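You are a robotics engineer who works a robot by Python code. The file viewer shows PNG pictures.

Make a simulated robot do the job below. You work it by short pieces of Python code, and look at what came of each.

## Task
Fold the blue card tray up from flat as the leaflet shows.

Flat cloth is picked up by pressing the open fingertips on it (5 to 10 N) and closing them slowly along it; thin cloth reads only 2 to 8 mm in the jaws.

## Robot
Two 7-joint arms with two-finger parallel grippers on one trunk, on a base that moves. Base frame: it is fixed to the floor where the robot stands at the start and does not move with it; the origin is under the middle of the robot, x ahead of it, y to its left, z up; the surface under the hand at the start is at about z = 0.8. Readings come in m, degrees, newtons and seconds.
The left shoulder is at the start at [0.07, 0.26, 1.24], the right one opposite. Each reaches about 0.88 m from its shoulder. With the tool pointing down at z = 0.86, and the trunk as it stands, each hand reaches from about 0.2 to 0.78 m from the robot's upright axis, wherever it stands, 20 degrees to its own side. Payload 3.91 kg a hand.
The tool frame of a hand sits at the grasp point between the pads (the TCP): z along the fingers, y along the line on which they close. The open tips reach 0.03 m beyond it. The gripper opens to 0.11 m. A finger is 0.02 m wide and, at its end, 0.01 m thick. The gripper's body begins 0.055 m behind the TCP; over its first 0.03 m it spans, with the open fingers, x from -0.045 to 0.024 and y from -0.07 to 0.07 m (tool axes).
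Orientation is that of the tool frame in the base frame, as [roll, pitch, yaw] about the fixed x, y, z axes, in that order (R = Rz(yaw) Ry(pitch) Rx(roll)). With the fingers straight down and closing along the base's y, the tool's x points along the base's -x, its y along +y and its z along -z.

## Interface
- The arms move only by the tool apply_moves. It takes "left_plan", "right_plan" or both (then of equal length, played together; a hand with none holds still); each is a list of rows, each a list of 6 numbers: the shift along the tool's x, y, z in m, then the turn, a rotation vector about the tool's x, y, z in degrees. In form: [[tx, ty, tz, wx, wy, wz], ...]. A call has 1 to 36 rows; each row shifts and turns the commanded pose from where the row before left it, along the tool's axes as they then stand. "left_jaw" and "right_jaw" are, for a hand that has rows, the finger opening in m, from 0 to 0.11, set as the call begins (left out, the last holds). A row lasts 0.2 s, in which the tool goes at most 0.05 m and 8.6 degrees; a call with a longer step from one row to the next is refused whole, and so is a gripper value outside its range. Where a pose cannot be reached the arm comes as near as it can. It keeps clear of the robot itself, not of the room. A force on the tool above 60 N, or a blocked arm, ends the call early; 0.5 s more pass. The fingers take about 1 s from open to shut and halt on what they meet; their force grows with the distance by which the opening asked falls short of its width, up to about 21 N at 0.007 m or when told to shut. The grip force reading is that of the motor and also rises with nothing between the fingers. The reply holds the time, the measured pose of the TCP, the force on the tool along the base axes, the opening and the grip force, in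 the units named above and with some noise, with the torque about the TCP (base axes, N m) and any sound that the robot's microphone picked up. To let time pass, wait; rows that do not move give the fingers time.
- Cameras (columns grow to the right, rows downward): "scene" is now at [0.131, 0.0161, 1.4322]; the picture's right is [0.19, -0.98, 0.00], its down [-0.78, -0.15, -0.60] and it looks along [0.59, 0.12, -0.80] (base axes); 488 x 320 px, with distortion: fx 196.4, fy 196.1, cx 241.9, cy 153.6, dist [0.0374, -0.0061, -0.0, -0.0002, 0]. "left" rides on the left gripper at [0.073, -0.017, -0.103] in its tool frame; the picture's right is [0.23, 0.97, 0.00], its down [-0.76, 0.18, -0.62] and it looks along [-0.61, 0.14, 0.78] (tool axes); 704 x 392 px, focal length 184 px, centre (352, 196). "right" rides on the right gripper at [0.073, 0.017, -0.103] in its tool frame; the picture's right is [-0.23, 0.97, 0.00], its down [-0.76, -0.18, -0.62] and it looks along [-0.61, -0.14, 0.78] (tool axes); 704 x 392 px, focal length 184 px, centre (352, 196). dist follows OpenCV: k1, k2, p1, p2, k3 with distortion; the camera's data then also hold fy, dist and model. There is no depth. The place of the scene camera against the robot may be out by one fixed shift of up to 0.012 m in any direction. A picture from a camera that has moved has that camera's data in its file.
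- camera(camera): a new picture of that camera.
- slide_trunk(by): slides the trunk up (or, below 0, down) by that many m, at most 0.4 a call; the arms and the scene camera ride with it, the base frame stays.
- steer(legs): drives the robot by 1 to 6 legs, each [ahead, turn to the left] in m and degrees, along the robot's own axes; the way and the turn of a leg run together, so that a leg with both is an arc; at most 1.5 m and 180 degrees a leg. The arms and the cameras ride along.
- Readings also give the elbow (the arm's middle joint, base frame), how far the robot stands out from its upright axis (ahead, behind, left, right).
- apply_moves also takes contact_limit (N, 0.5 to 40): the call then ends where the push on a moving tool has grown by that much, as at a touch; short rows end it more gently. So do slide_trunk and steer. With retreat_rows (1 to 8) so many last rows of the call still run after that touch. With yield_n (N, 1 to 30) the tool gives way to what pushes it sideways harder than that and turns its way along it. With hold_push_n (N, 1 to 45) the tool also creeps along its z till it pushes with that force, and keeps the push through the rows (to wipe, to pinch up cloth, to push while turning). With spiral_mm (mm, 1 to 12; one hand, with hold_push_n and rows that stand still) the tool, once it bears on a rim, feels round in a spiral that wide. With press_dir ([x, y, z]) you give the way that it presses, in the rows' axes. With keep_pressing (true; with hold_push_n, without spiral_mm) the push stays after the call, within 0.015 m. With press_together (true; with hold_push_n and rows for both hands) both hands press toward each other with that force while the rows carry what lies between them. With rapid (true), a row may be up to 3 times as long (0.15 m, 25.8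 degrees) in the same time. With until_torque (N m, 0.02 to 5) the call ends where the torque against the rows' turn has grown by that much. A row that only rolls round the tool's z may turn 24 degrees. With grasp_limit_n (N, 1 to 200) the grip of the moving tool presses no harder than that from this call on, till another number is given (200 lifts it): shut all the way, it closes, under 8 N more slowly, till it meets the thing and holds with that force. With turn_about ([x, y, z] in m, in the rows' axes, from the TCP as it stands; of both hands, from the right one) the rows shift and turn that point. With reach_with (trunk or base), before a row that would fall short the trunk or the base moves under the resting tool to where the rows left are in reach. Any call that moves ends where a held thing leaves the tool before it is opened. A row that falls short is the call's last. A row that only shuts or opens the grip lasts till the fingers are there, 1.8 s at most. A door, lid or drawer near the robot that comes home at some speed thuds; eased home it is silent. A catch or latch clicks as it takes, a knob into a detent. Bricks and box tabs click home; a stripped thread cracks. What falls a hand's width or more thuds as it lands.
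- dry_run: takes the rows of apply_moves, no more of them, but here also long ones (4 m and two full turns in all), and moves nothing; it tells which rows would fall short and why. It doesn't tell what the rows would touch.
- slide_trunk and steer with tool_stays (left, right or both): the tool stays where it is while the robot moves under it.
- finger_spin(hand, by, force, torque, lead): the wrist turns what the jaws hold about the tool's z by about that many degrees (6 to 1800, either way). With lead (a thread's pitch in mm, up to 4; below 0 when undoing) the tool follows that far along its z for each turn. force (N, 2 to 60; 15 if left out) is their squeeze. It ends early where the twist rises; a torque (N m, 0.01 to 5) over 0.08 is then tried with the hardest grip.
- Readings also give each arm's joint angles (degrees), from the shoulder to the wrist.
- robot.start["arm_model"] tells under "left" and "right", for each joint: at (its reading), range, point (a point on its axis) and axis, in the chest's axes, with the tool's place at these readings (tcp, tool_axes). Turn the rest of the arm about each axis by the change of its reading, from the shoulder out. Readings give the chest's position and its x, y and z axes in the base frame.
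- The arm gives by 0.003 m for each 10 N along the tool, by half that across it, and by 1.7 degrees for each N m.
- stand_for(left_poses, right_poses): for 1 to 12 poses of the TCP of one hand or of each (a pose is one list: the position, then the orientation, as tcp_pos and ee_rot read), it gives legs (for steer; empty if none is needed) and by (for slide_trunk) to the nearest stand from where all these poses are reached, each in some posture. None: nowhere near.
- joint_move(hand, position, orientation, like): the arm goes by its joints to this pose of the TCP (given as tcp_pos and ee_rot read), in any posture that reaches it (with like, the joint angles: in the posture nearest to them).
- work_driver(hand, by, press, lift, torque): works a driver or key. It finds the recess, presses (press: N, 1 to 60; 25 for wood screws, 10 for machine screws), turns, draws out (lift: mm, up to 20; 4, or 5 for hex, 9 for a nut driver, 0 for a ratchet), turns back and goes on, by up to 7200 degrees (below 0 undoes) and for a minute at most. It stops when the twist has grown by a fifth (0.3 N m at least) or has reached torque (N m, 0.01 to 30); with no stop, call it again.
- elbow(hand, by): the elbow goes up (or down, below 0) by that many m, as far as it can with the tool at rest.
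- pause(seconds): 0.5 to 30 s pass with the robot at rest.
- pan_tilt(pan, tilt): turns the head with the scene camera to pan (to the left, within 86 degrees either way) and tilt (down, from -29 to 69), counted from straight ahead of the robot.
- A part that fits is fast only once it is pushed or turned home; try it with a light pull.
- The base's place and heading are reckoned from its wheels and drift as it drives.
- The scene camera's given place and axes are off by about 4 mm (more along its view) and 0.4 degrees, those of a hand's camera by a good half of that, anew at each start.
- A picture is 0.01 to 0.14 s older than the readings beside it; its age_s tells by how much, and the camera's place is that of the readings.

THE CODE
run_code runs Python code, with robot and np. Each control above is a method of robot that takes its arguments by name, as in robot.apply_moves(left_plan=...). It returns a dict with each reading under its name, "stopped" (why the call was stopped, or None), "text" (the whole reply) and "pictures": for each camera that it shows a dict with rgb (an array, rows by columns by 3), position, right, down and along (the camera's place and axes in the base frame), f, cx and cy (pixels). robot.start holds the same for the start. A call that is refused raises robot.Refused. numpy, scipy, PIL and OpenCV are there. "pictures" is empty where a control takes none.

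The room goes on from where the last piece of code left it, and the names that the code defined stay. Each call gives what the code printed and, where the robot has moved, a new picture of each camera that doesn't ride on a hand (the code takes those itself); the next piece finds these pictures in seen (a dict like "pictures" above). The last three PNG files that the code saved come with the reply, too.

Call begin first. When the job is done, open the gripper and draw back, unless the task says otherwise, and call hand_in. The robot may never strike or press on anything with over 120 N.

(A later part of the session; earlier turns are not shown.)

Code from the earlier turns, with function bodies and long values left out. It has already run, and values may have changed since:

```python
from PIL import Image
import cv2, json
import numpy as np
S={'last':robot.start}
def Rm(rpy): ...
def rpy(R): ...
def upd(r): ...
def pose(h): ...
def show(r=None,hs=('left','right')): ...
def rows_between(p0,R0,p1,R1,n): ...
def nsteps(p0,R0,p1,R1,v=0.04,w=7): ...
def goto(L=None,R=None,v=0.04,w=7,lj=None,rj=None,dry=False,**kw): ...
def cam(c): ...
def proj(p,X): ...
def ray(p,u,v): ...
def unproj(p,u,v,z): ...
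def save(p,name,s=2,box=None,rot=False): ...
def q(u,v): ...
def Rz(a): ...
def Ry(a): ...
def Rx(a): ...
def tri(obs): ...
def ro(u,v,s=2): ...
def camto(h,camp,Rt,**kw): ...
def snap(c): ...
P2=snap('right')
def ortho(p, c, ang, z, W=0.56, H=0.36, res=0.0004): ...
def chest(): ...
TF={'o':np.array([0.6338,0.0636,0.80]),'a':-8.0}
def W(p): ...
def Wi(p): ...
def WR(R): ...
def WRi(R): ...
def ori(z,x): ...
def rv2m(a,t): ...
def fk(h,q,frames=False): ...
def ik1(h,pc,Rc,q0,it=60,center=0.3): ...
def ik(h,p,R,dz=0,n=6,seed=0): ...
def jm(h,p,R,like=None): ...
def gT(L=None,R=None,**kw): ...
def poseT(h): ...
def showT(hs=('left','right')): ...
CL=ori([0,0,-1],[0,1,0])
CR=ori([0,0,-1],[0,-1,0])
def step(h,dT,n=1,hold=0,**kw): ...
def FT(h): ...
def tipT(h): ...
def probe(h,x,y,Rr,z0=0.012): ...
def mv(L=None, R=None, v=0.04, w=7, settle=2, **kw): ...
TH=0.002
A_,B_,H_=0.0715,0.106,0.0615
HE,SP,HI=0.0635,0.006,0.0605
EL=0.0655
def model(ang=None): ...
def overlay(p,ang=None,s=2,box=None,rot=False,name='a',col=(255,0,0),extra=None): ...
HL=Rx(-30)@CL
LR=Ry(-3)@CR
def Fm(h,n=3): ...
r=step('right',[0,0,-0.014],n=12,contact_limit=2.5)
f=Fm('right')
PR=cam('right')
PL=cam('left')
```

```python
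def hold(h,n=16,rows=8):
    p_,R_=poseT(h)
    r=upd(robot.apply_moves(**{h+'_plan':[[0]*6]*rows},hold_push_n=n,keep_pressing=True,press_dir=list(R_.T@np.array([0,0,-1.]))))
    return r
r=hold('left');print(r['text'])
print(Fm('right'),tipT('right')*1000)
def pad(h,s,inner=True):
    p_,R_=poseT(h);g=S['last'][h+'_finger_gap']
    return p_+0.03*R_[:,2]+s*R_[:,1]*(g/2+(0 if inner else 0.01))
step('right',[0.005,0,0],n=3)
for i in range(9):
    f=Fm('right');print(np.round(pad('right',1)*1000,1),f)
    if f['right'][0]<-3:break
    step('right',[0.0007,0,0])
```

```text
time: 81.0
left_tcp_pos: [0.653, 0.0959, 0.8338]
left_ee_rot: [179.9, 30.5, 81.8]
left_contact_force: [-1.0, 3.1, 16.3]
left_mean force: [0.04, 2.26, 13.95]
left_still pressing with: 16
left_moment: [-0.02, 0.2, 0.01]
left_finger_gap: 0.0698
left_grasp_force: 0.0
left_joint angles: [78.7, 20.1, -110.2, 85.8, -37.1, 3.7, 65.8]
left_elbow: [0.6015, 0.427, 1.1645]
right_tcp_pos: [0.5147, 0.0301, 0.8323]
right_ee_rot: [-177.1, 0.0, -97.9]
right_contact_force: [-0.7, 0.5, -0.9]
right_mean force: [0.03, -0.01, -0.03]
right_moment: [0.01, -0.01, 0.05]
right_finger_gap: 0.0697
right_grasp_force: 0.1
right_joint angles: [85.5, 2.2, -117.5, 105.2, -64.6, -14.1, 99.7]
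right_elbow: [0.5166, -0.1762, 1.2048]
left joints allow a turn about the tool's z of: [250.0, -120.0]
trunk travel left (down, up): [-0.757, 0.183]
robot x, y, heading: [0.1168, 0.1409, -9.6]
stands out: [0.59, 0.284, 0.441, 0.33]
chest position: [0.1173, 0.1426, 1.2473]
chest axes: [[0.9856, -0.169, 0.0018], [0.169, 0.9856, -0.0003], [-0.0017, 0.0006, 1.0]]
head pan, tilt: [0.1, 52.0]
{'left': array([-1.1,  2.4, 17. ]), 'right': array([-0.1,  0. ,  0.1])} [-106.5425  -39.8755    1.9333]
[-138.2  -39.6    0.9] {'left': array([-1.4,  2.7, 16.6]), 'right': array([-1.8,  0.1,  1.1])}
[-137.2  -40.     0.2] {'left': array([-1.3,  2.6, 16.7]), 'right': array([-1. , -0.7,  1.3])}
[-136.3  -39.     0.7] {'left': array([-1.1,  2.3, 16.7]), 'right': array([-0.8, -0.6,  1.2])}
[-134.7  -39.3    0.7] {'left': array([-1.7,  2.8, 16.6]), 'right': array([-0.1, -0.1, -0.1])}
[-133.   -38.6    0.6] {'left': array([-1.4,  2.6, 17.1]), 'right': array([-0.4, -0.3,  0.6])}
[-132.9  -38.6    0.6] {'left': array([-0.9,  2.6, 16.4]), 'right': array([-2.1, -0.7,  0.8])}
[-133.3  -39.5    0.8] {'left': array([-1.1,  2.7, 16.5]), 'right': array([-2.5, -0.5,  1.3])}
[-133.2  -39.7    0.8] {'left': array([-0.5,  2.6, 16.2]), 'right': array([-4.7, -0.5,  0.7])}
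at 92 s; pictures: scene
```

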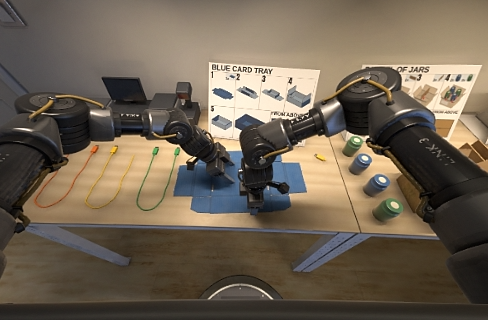

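```python
def path(h,deltas,**kw):
    p_,R_=poseT(h)
    rows=[list(R_.T@np.array(d,float))+[0,0,0] for d in deltas]
    return upd(robot.apply_moves(**{h+'_plan':rows},**kw))
def arc(a0,a1,n,r,dirn):
    a=np.radians(np.linspace(a0,a1,n+1));P=np.outer(-r*np.cos(a),dirn)+np.outer(r*np.sin(a),[0,0,1]);return np.diff(P,axis=0)
for a0,a1 in ((0,5),(5,12),(12,20)):
    path('right',arc(a0,a1,4,0.0615,[1,0,0]))
    f=Fm('right');print(a1,np.round(pad('right',1)*1000,1),f)
PR=cam('right');save(PR,'a',2,rot=True)
PL=cam('left');save(PL,'b',2,rot=True)
```

```text
5 [-134.   -38.9    4.5] {'left': array([ 0.9,  2.6, 16. ]), 'right': array([-3.2,  0.2, -1.5])}
12 [-130.3  -40.9   13.4] {'left': array([ 0.5,  2. , 16.6]), 'right': array([ 0. , -0.3, -0.3])}
20 [-128.7  -39.8   21.4] {'left': array([ 0.5,  2.1, 16.7]), 'right': array([-0.2,  0. , -0.1])}
at 97 s; pictures: scene, a.png, b.png
```

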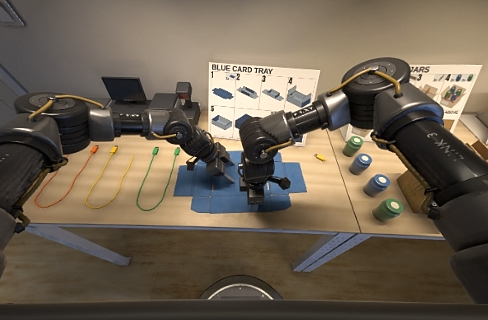

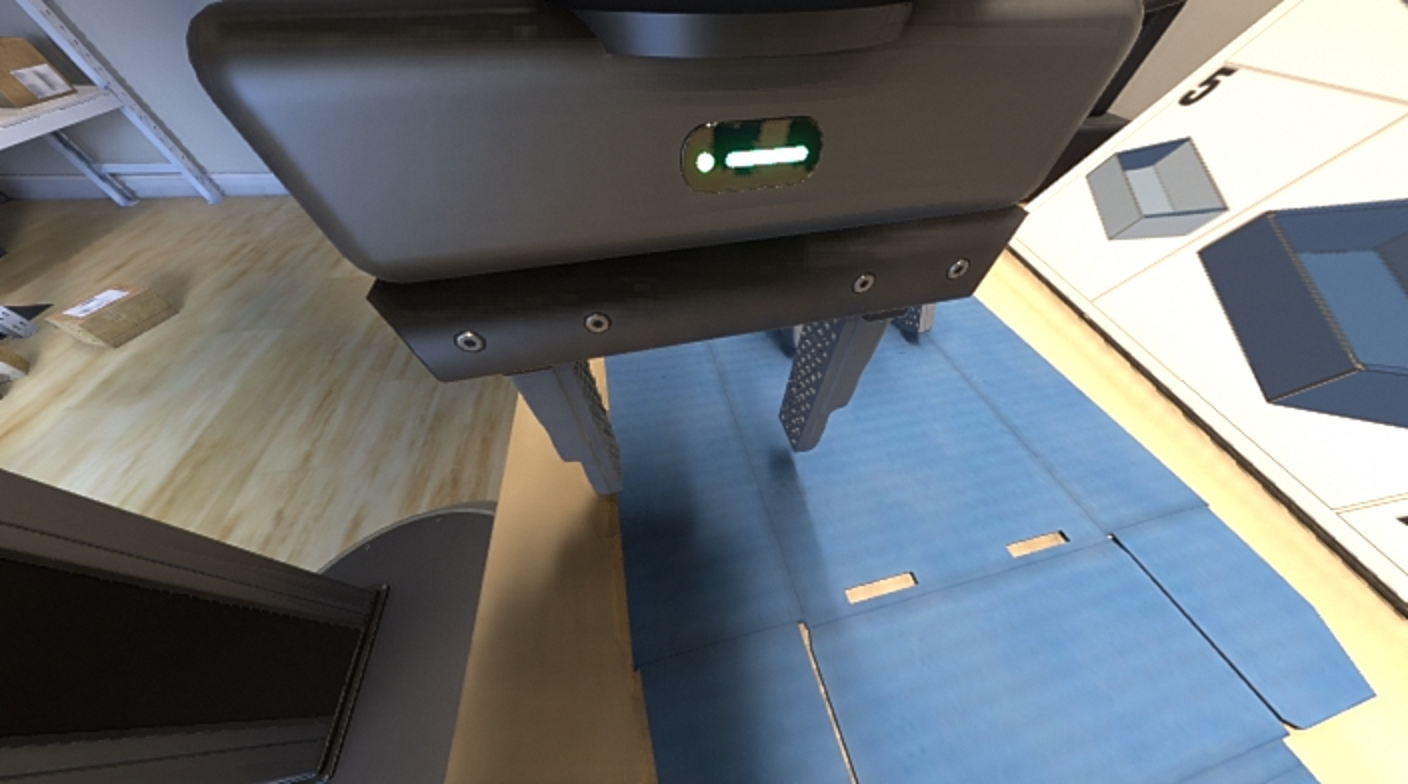

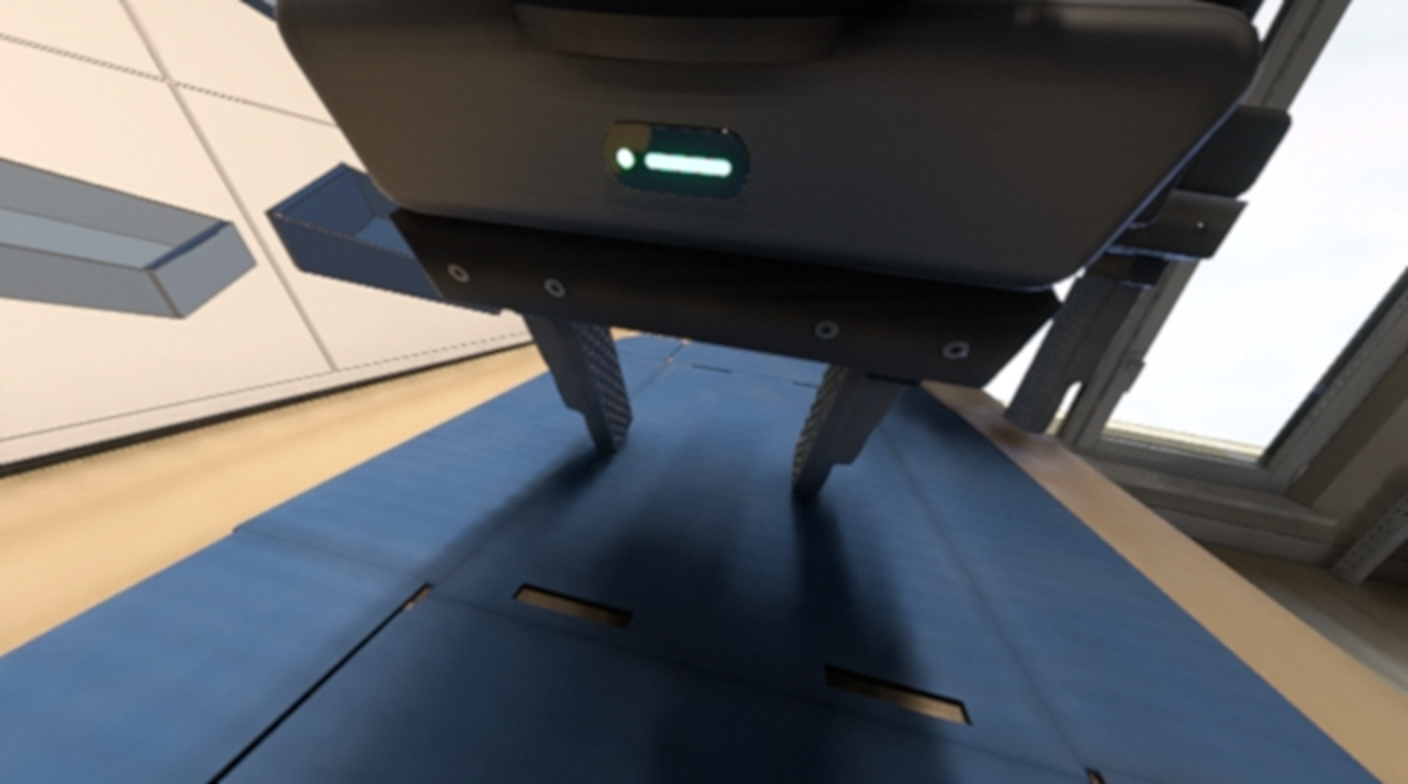

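```python
step('left',[0,0,0.018],n=2)
mv(L=([0.055,0.03,0.018],HL),lj=0.11,settle=5)
hold('left',30,rows=12);print(Fm('left'),tipT('left')*1000)
mv(R=([-0.133-0.007+0.035,-0.02,0.012],LR));showT()
PR=cam('right');overlay(PR,s=2,rot=True,name='a')
def lower(h,zt,ref,tol=0.0003,fmax=2.5,n=6):
    # bring ref() height to zt, stopping on force
    for i in range(n):
        f=Fm(h,2);z=ref()[2]
        if z-zt<tol or f[h][2]>fmax:break
        step(h,[0,0,-(z-zt)*(0.8 if z-zt>0.003 else 1)],n=2)
    return f
f=lower('right',0.0005,lambda:pad('right',1));print(pad('right',1)*1000,f)
```

```text
{'left': array([-0.8,  4.2, 28.8]), 'right': array([ 0., -0., -0.])} [55.2918 33.2003  8.1581]
t 105.2 stopped: None
  left tcp [55.3 48.6 33.9] tip [55.3 33.2  8.2] z [-0.   -0.51 -0.86] x [ 0.    0.86 -0.51] F [-0.7  4.  28.4] gap 0.11 q [78, 18, -109, 76, -38, 10, 62]
  right tcp [-104.9  -20.2   41.7] tip [-103.2  -20.1   11.7] z [ 0.05  0.   -1.  ] x [ 0. -1. -0.] F [-0.  -0.6 -0.7] gap 0.07 q [86, 0, -116, 103, -66, -12, 100]
  ! left_mean force: [-0.46, 3.87, 28.69]
  ! right_mean force: [0.14, -0.18, 0.09]
[-138.6502  -20.5259    0.0512] {'left': array([-0.5,  4. , 28.4]), 'right': array([ 0.4,  0.1, -0. ])}
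at 108 s; pictures: scene, a.png
```

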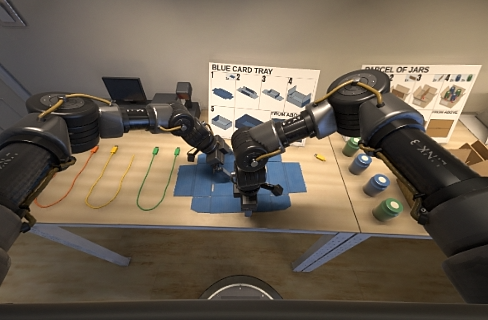

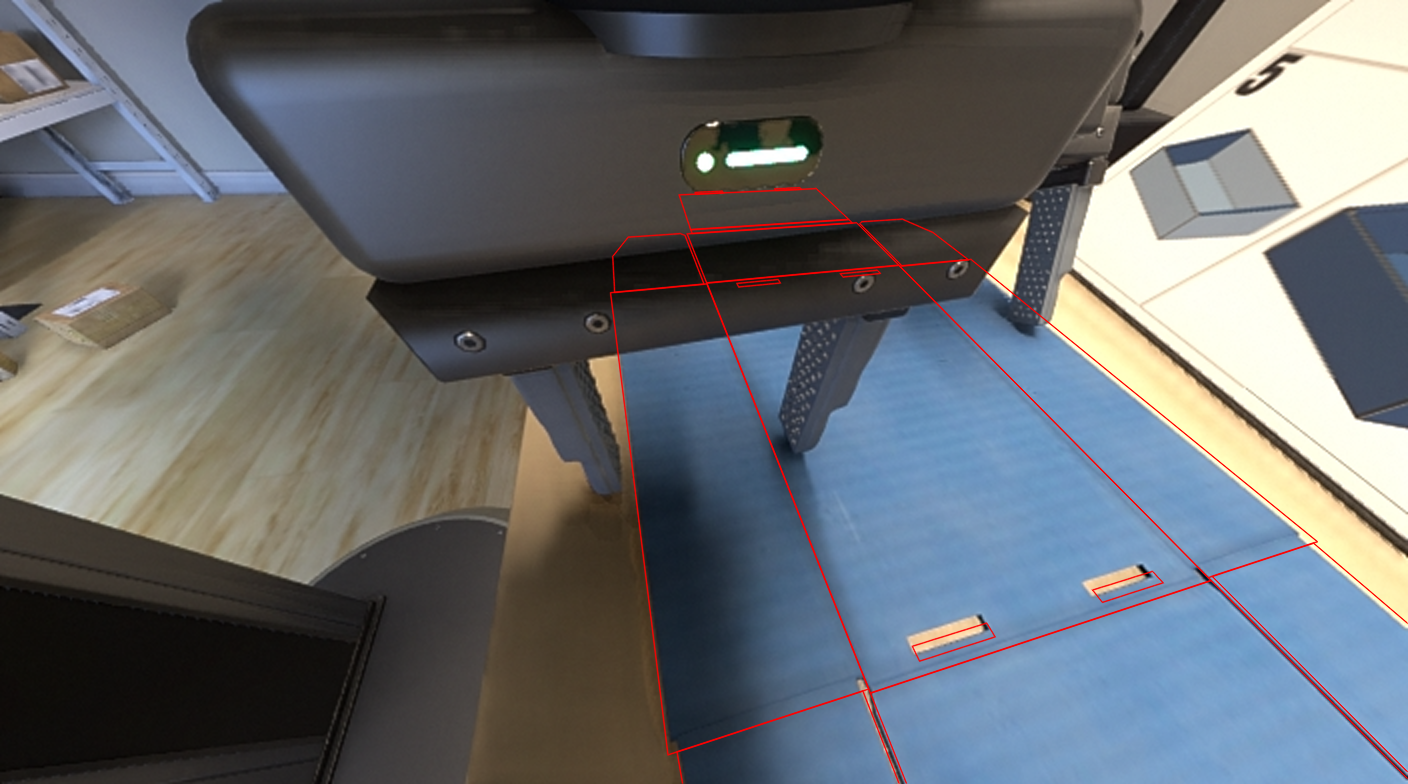

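```python
for i in range(4):
    step('right',[0,0,-0.0005]);f=Fm('right');print(np.round(pad('right',1)*1000,1),f['right'])
    if f['right'][2]>1.5:break
step('right',[0.0045,0,0],n=3);f=Fm('right');print(np.round(pad('right',1)*1000,1),f['right'])
def fpath(h,deltas,n,d):
    p_,R_=poseT(h)
    return path(h,deltas,hold_push_n=n,press_dir=list(R_.T@np.array(d,float)))
r=fpath('right',[[0,0,0]]*5,9,[1,0,0]);print(r['stopped'],np.round(pad('right',1)*1000,1),np.round(FT('right'),1),np.round(FT('left'),1))
if FT('right')[0]<-6:
  for a0,a1 in ((0,4),(4,9),(9,15),(15,22)):
    a=np.radians((a0+a1)/2)
    r=fpath('right',arc(a0,a1,4,0.0615,[1,0,0]),9,[np.cos(a),0,-np.sin(a)*0.5])
    print(a1,r['stopped'],np.round(pad('right',1)*1000,1),np.round(FT('right'),1),np.round(FT('left'),1))
    if FT('right')[0]>-3:break
PR=cam('right');save(PR,'a',2,rot=True)
PL=cam('left');save(PL,'b',2,rot=True)
```

```text
[-138.9  -19.6    0.4] [ 0.1 -1.2  2.6]
[-134.9  -19.9    0.2] [-2.9 -0.1  3. ]
None [-133.6  -20.2    1.3] [-8.2 -0.   2.7] [ 1.4  3.8 26.3]
4 None [-133.   -20.6    2.2] [-7.8 -1.  -0.8] [ 0.3  4.4 27. ]
9 None [-132.9  -19.5    8. ] [-9.2 -1.8 -0.6] [-0.1  3.  29.1]
15 None [-131.1  -19.9   13.8] [-9.1 -1.  -1.3] [ 0.4  4.1 29.5]
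22 None [-129.2  -20.4   21. ] [-7.4  0.2 -1.1] [ 0.8  3.9 29.5]
at 117 s; pictures: scene, a.png, b.png
```

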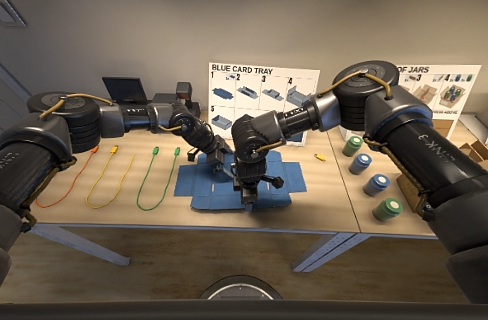

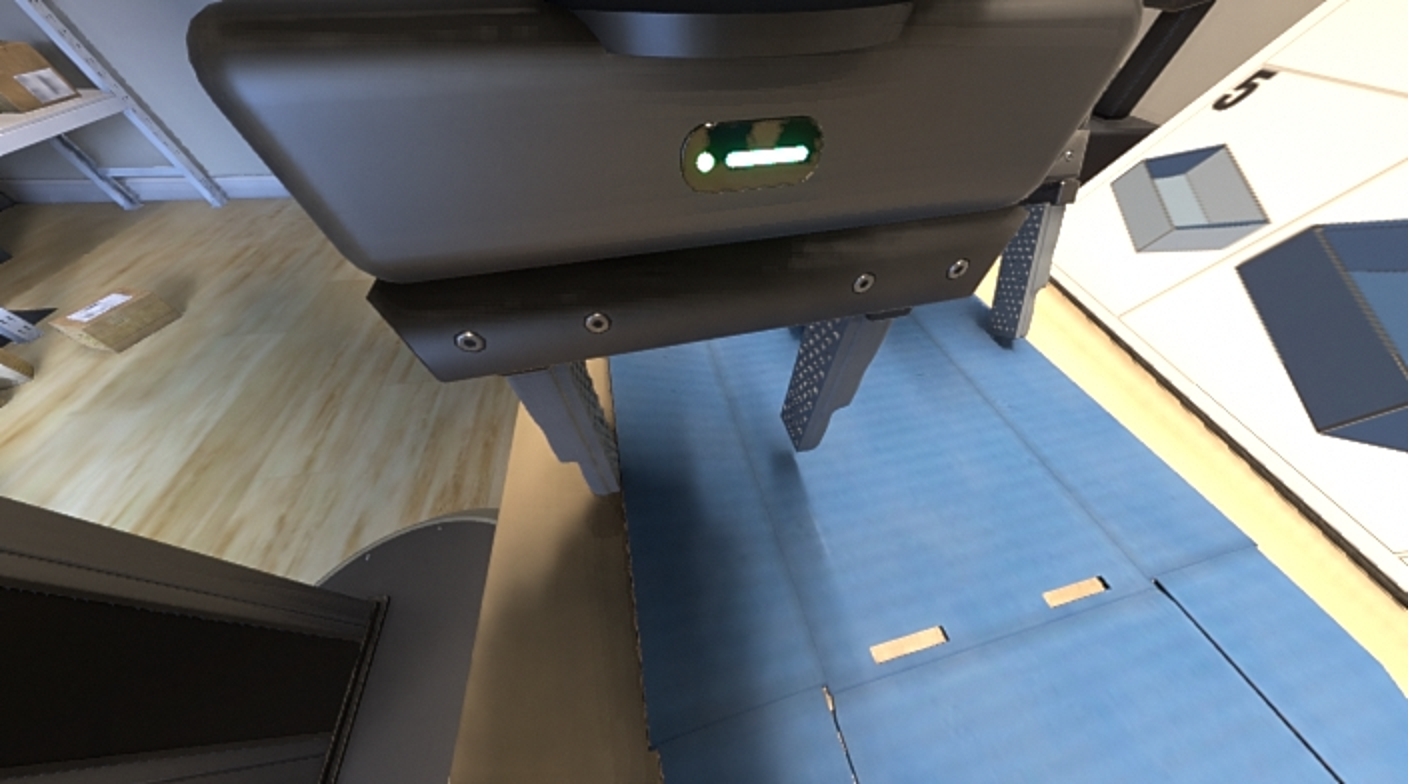

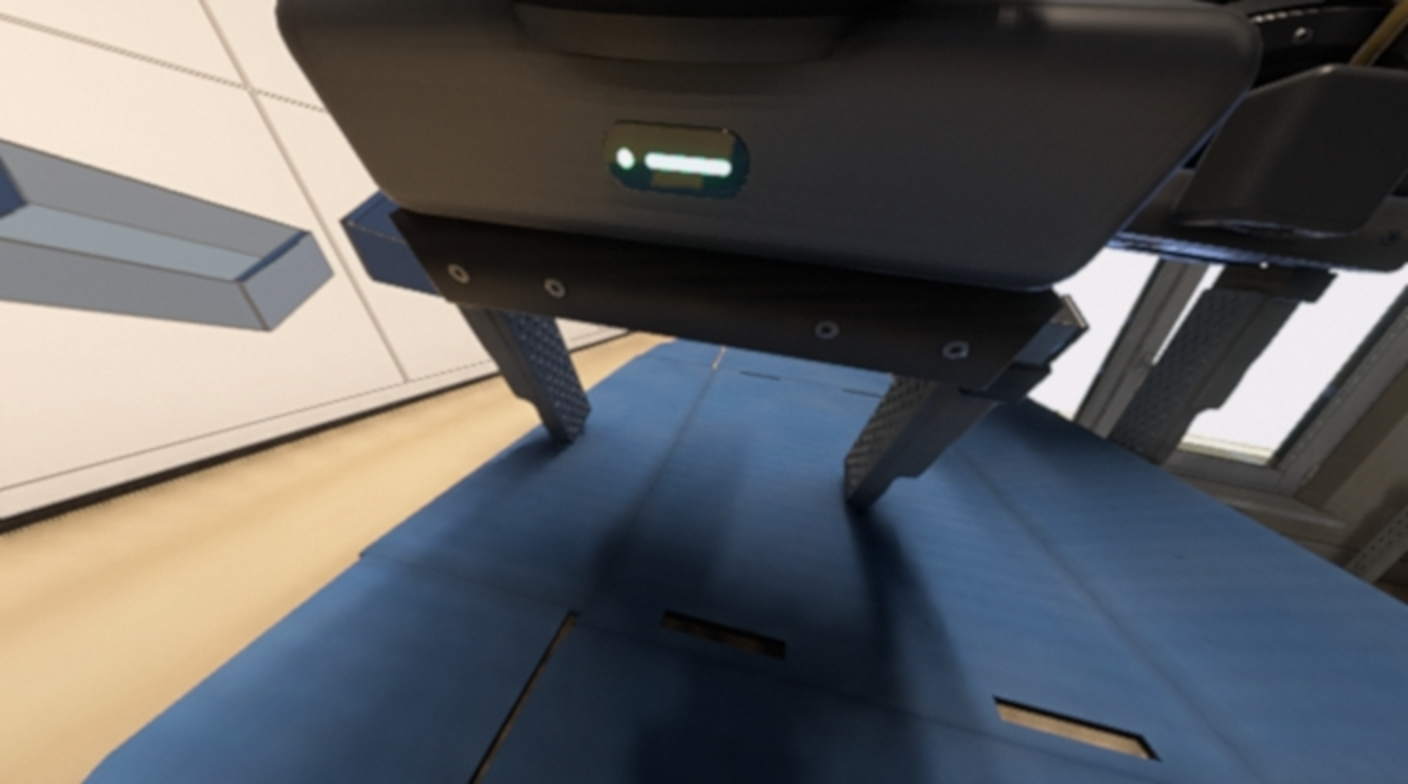

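```python
for a0,a1,n in ((22,30,8),(30,38,7),(38,46,6)):
    r=fpath('right',arc(a0,a1,4,0.0615,[1,0,0]),n,[1,0,0])
    print(a1,r['stopped'],np.round(pad('right',1)*1000,1),np.round(FT('right'),1),np.round(FT('left'),1))
    if FT('right')[0]>-2:break
f=Fm('right');print(np.round(pad('right',1)*1000,1),f)
PR=cam('right');save(PR,'a',2,rot=True)
PL=cam('left');save(PL,'b',2,rot=True)
```

```text
30 None [-126.   -21.6   28.6] [-6.  -0.2 -2.1] [ 0.2  4.4 29.4]
38 None [-121.8  -21.9   36.8] [-5.3 -1.6 -1.3] [-0.5  5.1 30. ]
46 None [-116.2  -20.9   45.2] [ 0.7 -0.7  0.3] [-1.3  4.2 30.4]
[-116.2  -20.9   45.3] {'left': array([-0.9,  4.3, 30.1]), 'right': array([ 0.1, -0.2,  0.1])}
at 121 s; pictures: scene, a.png, b.png
```

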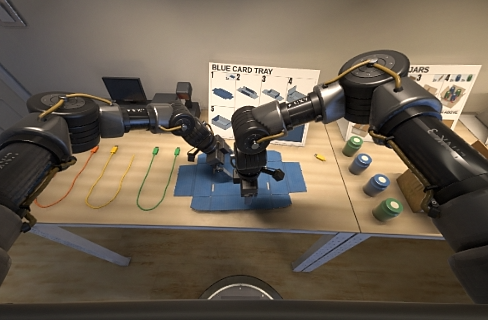

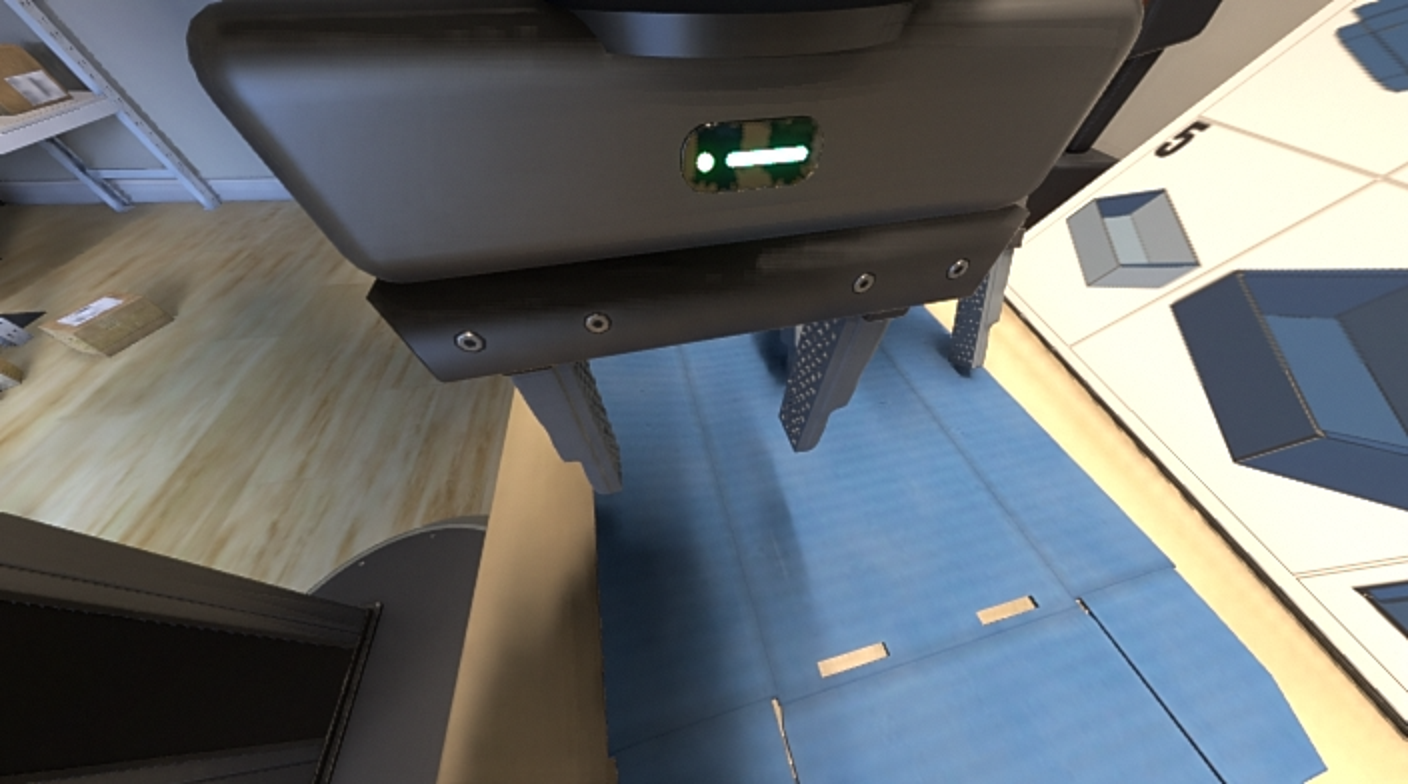

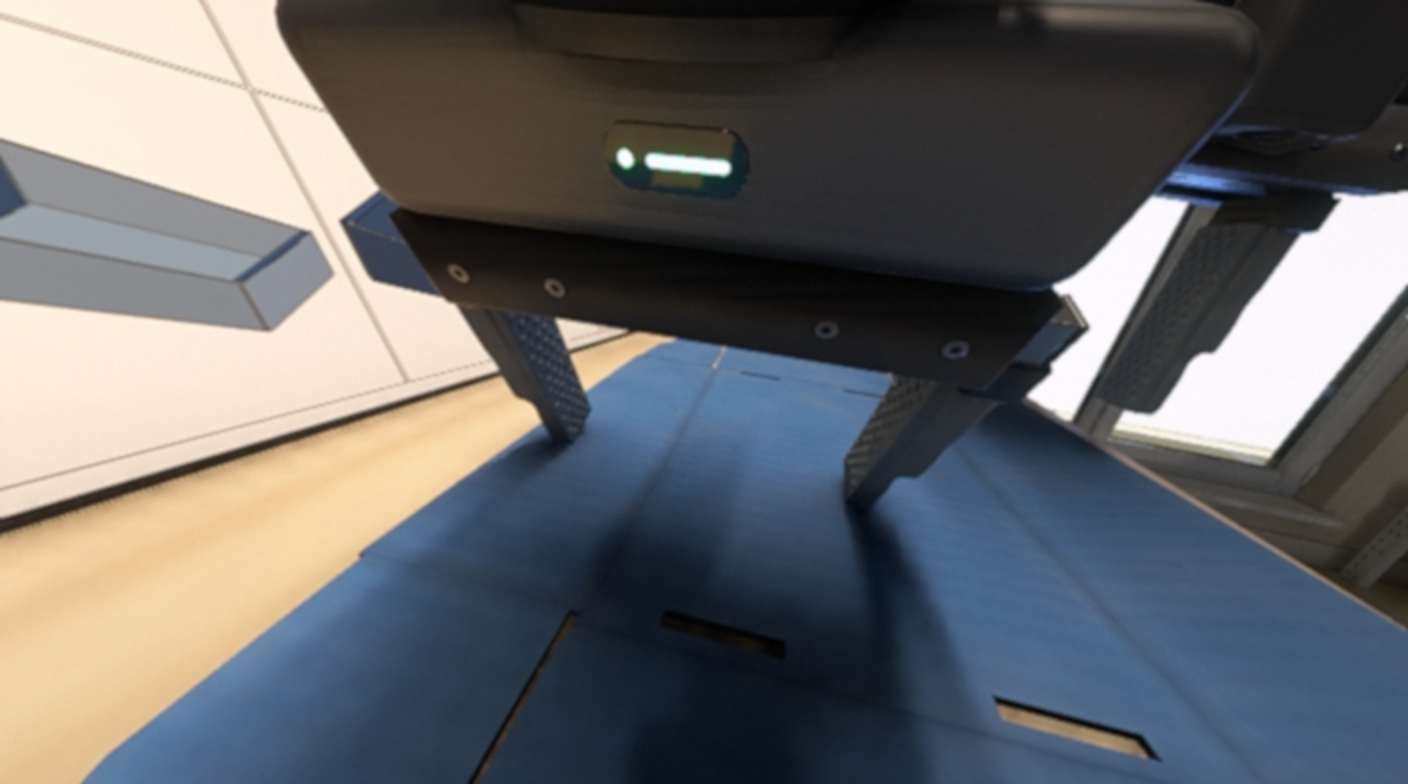

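```python
def lines(p,segs,s=2,rot=True,name='a',box=None):
    im=cv2.resize(p['rgb'],None,fx=s,fy=s,interpolation=cv2.INTER_CUBIC).copy()
    if rot: im=np.ascontiguousarray(im[::-1,::-1])
    for lab,(a,b) in segs.items():
        seg=np.array([W(v) for v in np.linspace(a,b,12)])
        seg=seg[(seg-p['position'])@p['along']>0.02]
        if len(seg)<2: continue
        uv=(proj(p,seg)+0.5)*s-0.5
        if rot: uv=np.array([im.shape[1]-1,im.shape[0]-1])-uv
        cv2.polylines(im,[np.round(uv*8).astype(np.int32)],False,(255,0,0),1,cv2.LINE_AA,3)
        ok=[u for u in uv if 0<u[0]<im.shape[1]-20 and 10<u[1]<im.shape[0]-5]
        if ok: cv2.putText(im,str(lab),tuple(np.round(ok[0]).astype(int)),0,0.5,(255,255,0),1)
    im=Image.fromarray(im)
    if box: im=im.crop(box)
    im.save(name+'.png')
segs={a:model({'N':a})['N'][1:3] for a in (0,10,20,30)}
lines(PL,segs,name='a')
overlay(PR,{'N':15},name='b',rot=True)
ps=cam('scene');overlay(ps,{'N':15},s=6,box=(150,130,330,230),name='c')
```

```text
at 121 s; pictures: a.png, b.png, c.png
```

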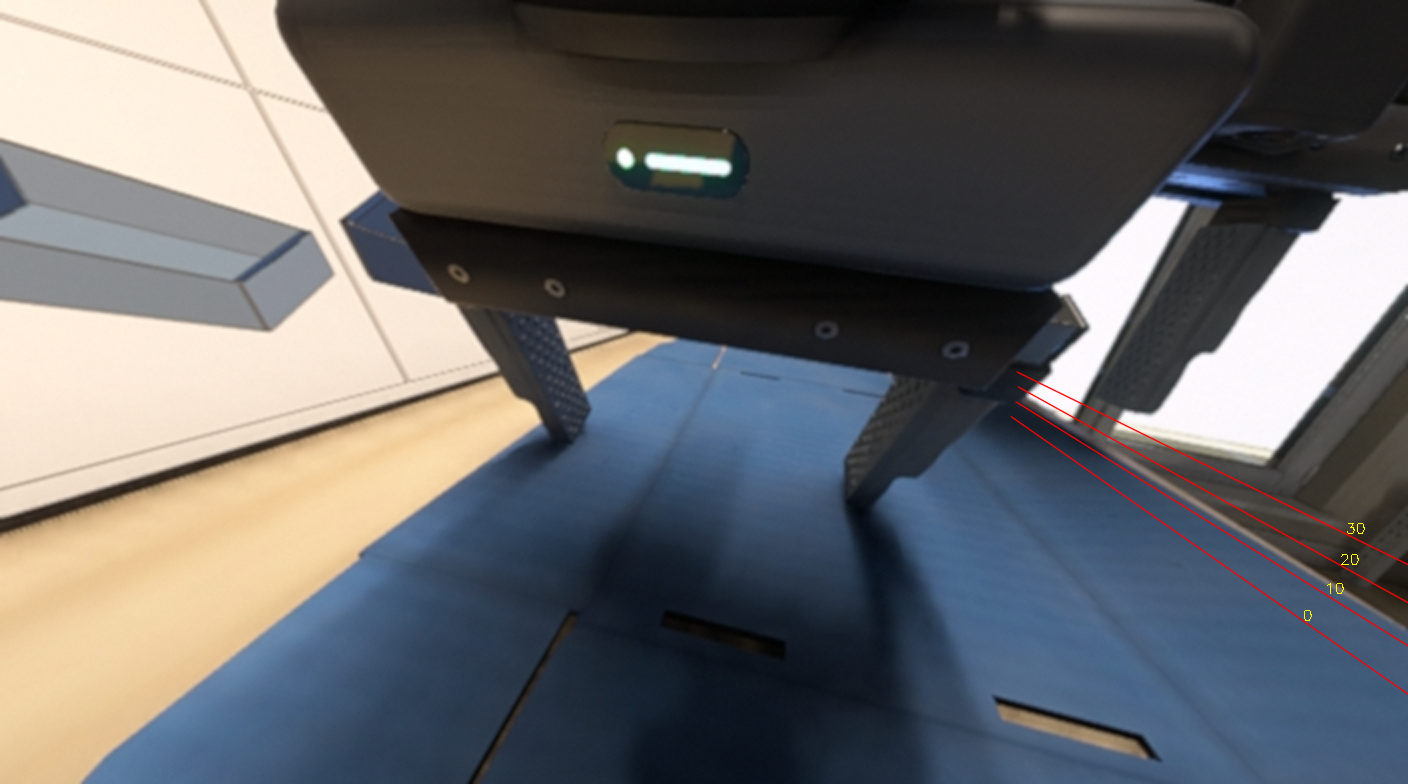

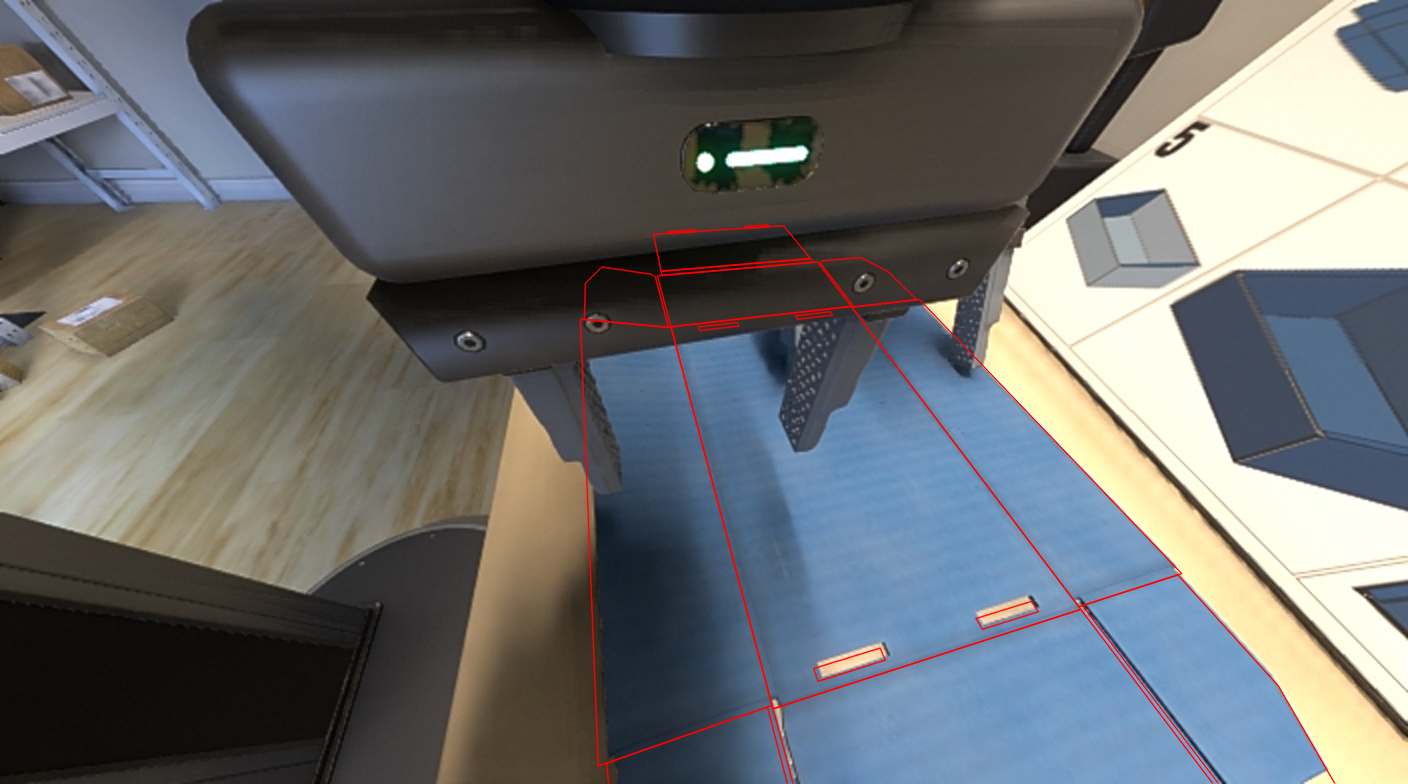

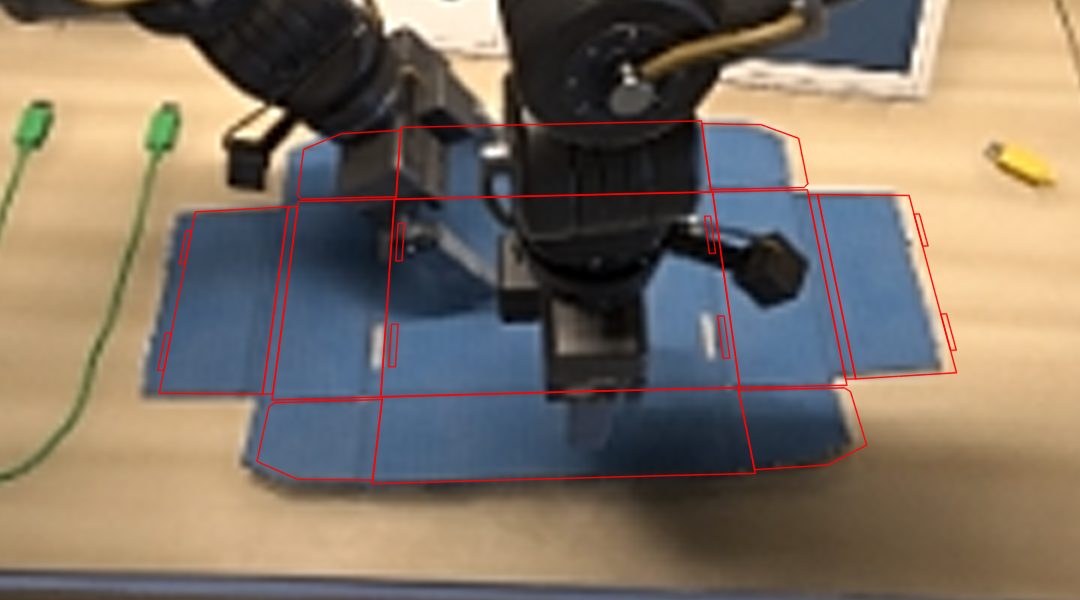

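```python
_cam=cam
LOG=[]
def cam(c):
    p=robot.camera(camera=c)['pictures'][c]
    if c=='scene': p['position']=p['position']+Rz(-8)@np.array([0,-0.010,0])
    LOG.append((c,p));return p
def padto(h,s,P,Rr,gap=None,**kw):
    g=S['last'][h+'_finger_gap'] if gap is None else gap
    tip=np.array(P,float)-s*Rr[:,1]*g/2
    if gap is not None: kw['lj' if h=='left' else 'rj']=gap
    return mv(**{('L' if h=='left' else 'R'):(tip,Rr)},**kw)
LR=Ry(-15)@CR
padto('right',1,[-0.142,-0.045,0.04],LR)
padto('right',1,[-0.139,-0.045,0.005],LR,v=0.01);print(pad('right',1)*1000,Fm('right'))
r=fpath('right',[[0,0,0]]*8,6,[1,0,0]);print(r['stopped'],np.round(pad('right',1)*1000,1),np.round(FT('right'),1),np.round(FT('left'),1))
if FT('right')[0]<-3:
  for a0,a1,n in ((14,24,7),(24,34,7),(34,44,7),(44,52,6),(52,60,5)):
    r=fpath('right',arc(a0,a1,4,0.0615,[1,0,0]),n,[1,0,0])
    print(a1,r['stopped'],np.round(pad('right',1)*1000,1),np.round(FT('right'),1),np.round(FT('left'),1))
    if FT('right')[0]>-2:break
print(Fm('right'))
PR=cam('right');overlay(PR,{'N':60},name='a',rot=True)
```

```text
[-137.2266  -44.1188    5.7731] {'left': array([-1. ,  4.4, 29.3]), 'right': array([0.2, 0. , 0.1])}
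None [-127.8  -43.9    5.7] [-5.9 -0.5  0.4] [-0.3  4.2 28.7]
24 None [-125.2  -44.5   16.4] [-5.3 -1.4 -0.4] [-0.2  4.1 28.5]
34 None [-119.9  -44.6   24.5] [-4.6 -1.5 -0.1] [-0.   3.6 29. ]
44 None [-114.5  -45.1   31.8] [-4.4 -1.  -1.5] [-0.5  4.  30.1]
52 None [-108.5  -44.4   37.5] [-3.1 -1.5 -0.7] [-0.8  4.1 28.6]
60 None [-102.9  -44.8   42. ] [-2.  -0.7 -2.9] [-1.   4.8 29. ]
{'left': array([-0.8,  4.2, 29.1]), 'right': array([-2.8, -0.6, -2.8])}
at 134 s; pictures: scene, a.png
```

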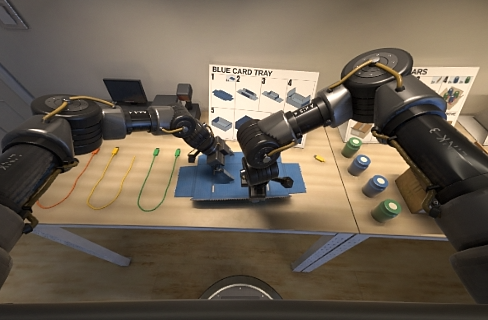

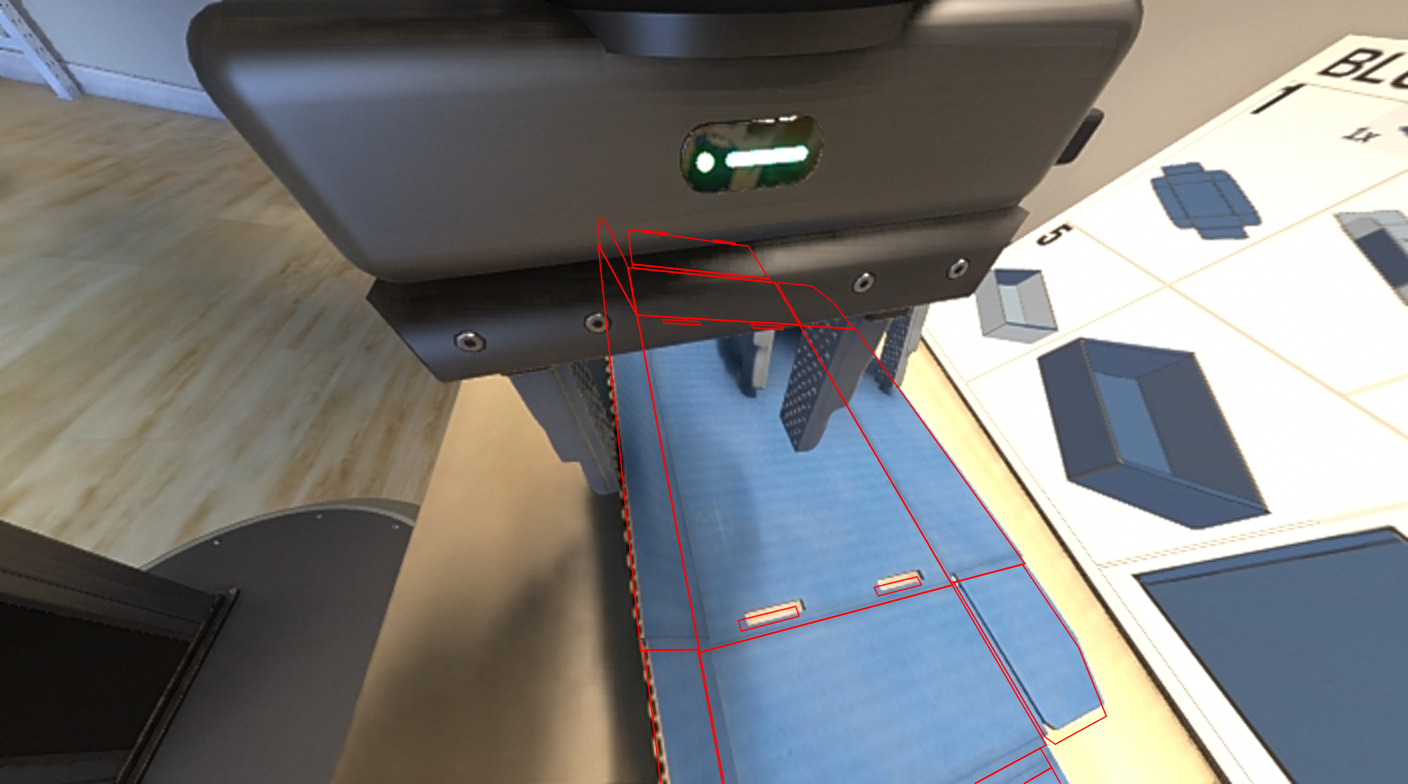

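```python
def polar(h,s,side):
    P=pad(h,s);dx=(P[0]-side*A_)*side;dz=P[2]-0.001
    return np.hypot(dx,dz),np.degrees(np.arctan2(dz,dx))
def swing(h,s,side,a1,r1=None,dstep=4):
    r0,a0=polar(h,s,side);r1=r1 or r0
    n=max(1,int(np.ceil(abs(a1-a0)/dstep)))
    a=np.radians(np.linspace(a0,a1,n+1));rr=np.linspace(r0,r1,n+1)
    P=np.stack([side*rr*np.cos(a),0*a,rr*np.sin(a)],1)
    r=path(h,np.diff(P,axis=0));f=Fm(h)
    print(r['stopped'],np.round(polar(h,s,side),4),f,[l for l in r['text'].split('\n') if 'reach' in l or 'sound' in l])
    return f
for a in (70,86,102,116):
    f=swing('right',1,-1,a,0.052)
    if np.linalg.norm(f['right'])>12:break
PR=cam('right');overlay(PR,{'N':118},name='a',rot=True)
for a in (105,95,88,80,72):
    f=swing('right',1,-1,a,0.052)
PR=cam('right');overlay(PR,{'N':88},name='b',rot=True)
PL=cam('left');lines(PL,{a:model({'N':a})['N'][1:3] for a in (70,80,90,100)},name='c')
```

```text
None [ 0.0527 70.9129] {'left': array([-0.8,  4. , 29.1]), 'right': array([-2.9,  0.8, -2.6])} []
None [ 0.0523 85.121 ] {'left': array([-0. ,  3.5, 28.8]), 'right': array([-4.3,  0.4,  2. ])} []
None [  0.0532 102.1257] {'left': array([-0.2,  3.5, 28.7]), 'right': array([-3.3,  0.8,  2.6])} []
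None [  0.052  116.3919] {'left': array([ 0.3,  4.2, 28.9]), 'right': array([-3.3, -1.2,  2.6])} []
None [  0.0522 105.3004] {'left': array([-0.3,  3.6, 29. ]), 'right': array([-2.4,  1.2,  0.1])} []
None [ 0.05   93.9142] {'left': array([-0.6,  4. , 29.4]), 'right': array([-1.2, -0.6, -0.5])} []
None [ 0.0534 89.6992] {'left': array([-1.1,  3.9, 29.1]), 'right': array([-0.6, -0.3,  0.2])} []
None [ 0.0518 79.8204] {'left': array([-1. ,  3.8, 29.6]), 'right': array([-0.6,  0.4, -0.2])} []
None [ 0.0507 73.7233] {'left': array([-0.9,  3.7, 30. ]), 'right': array([-0.2,  0.3, -0. ])} []
at 150 s; pictures: scene, a.png, b.png, c.png
```

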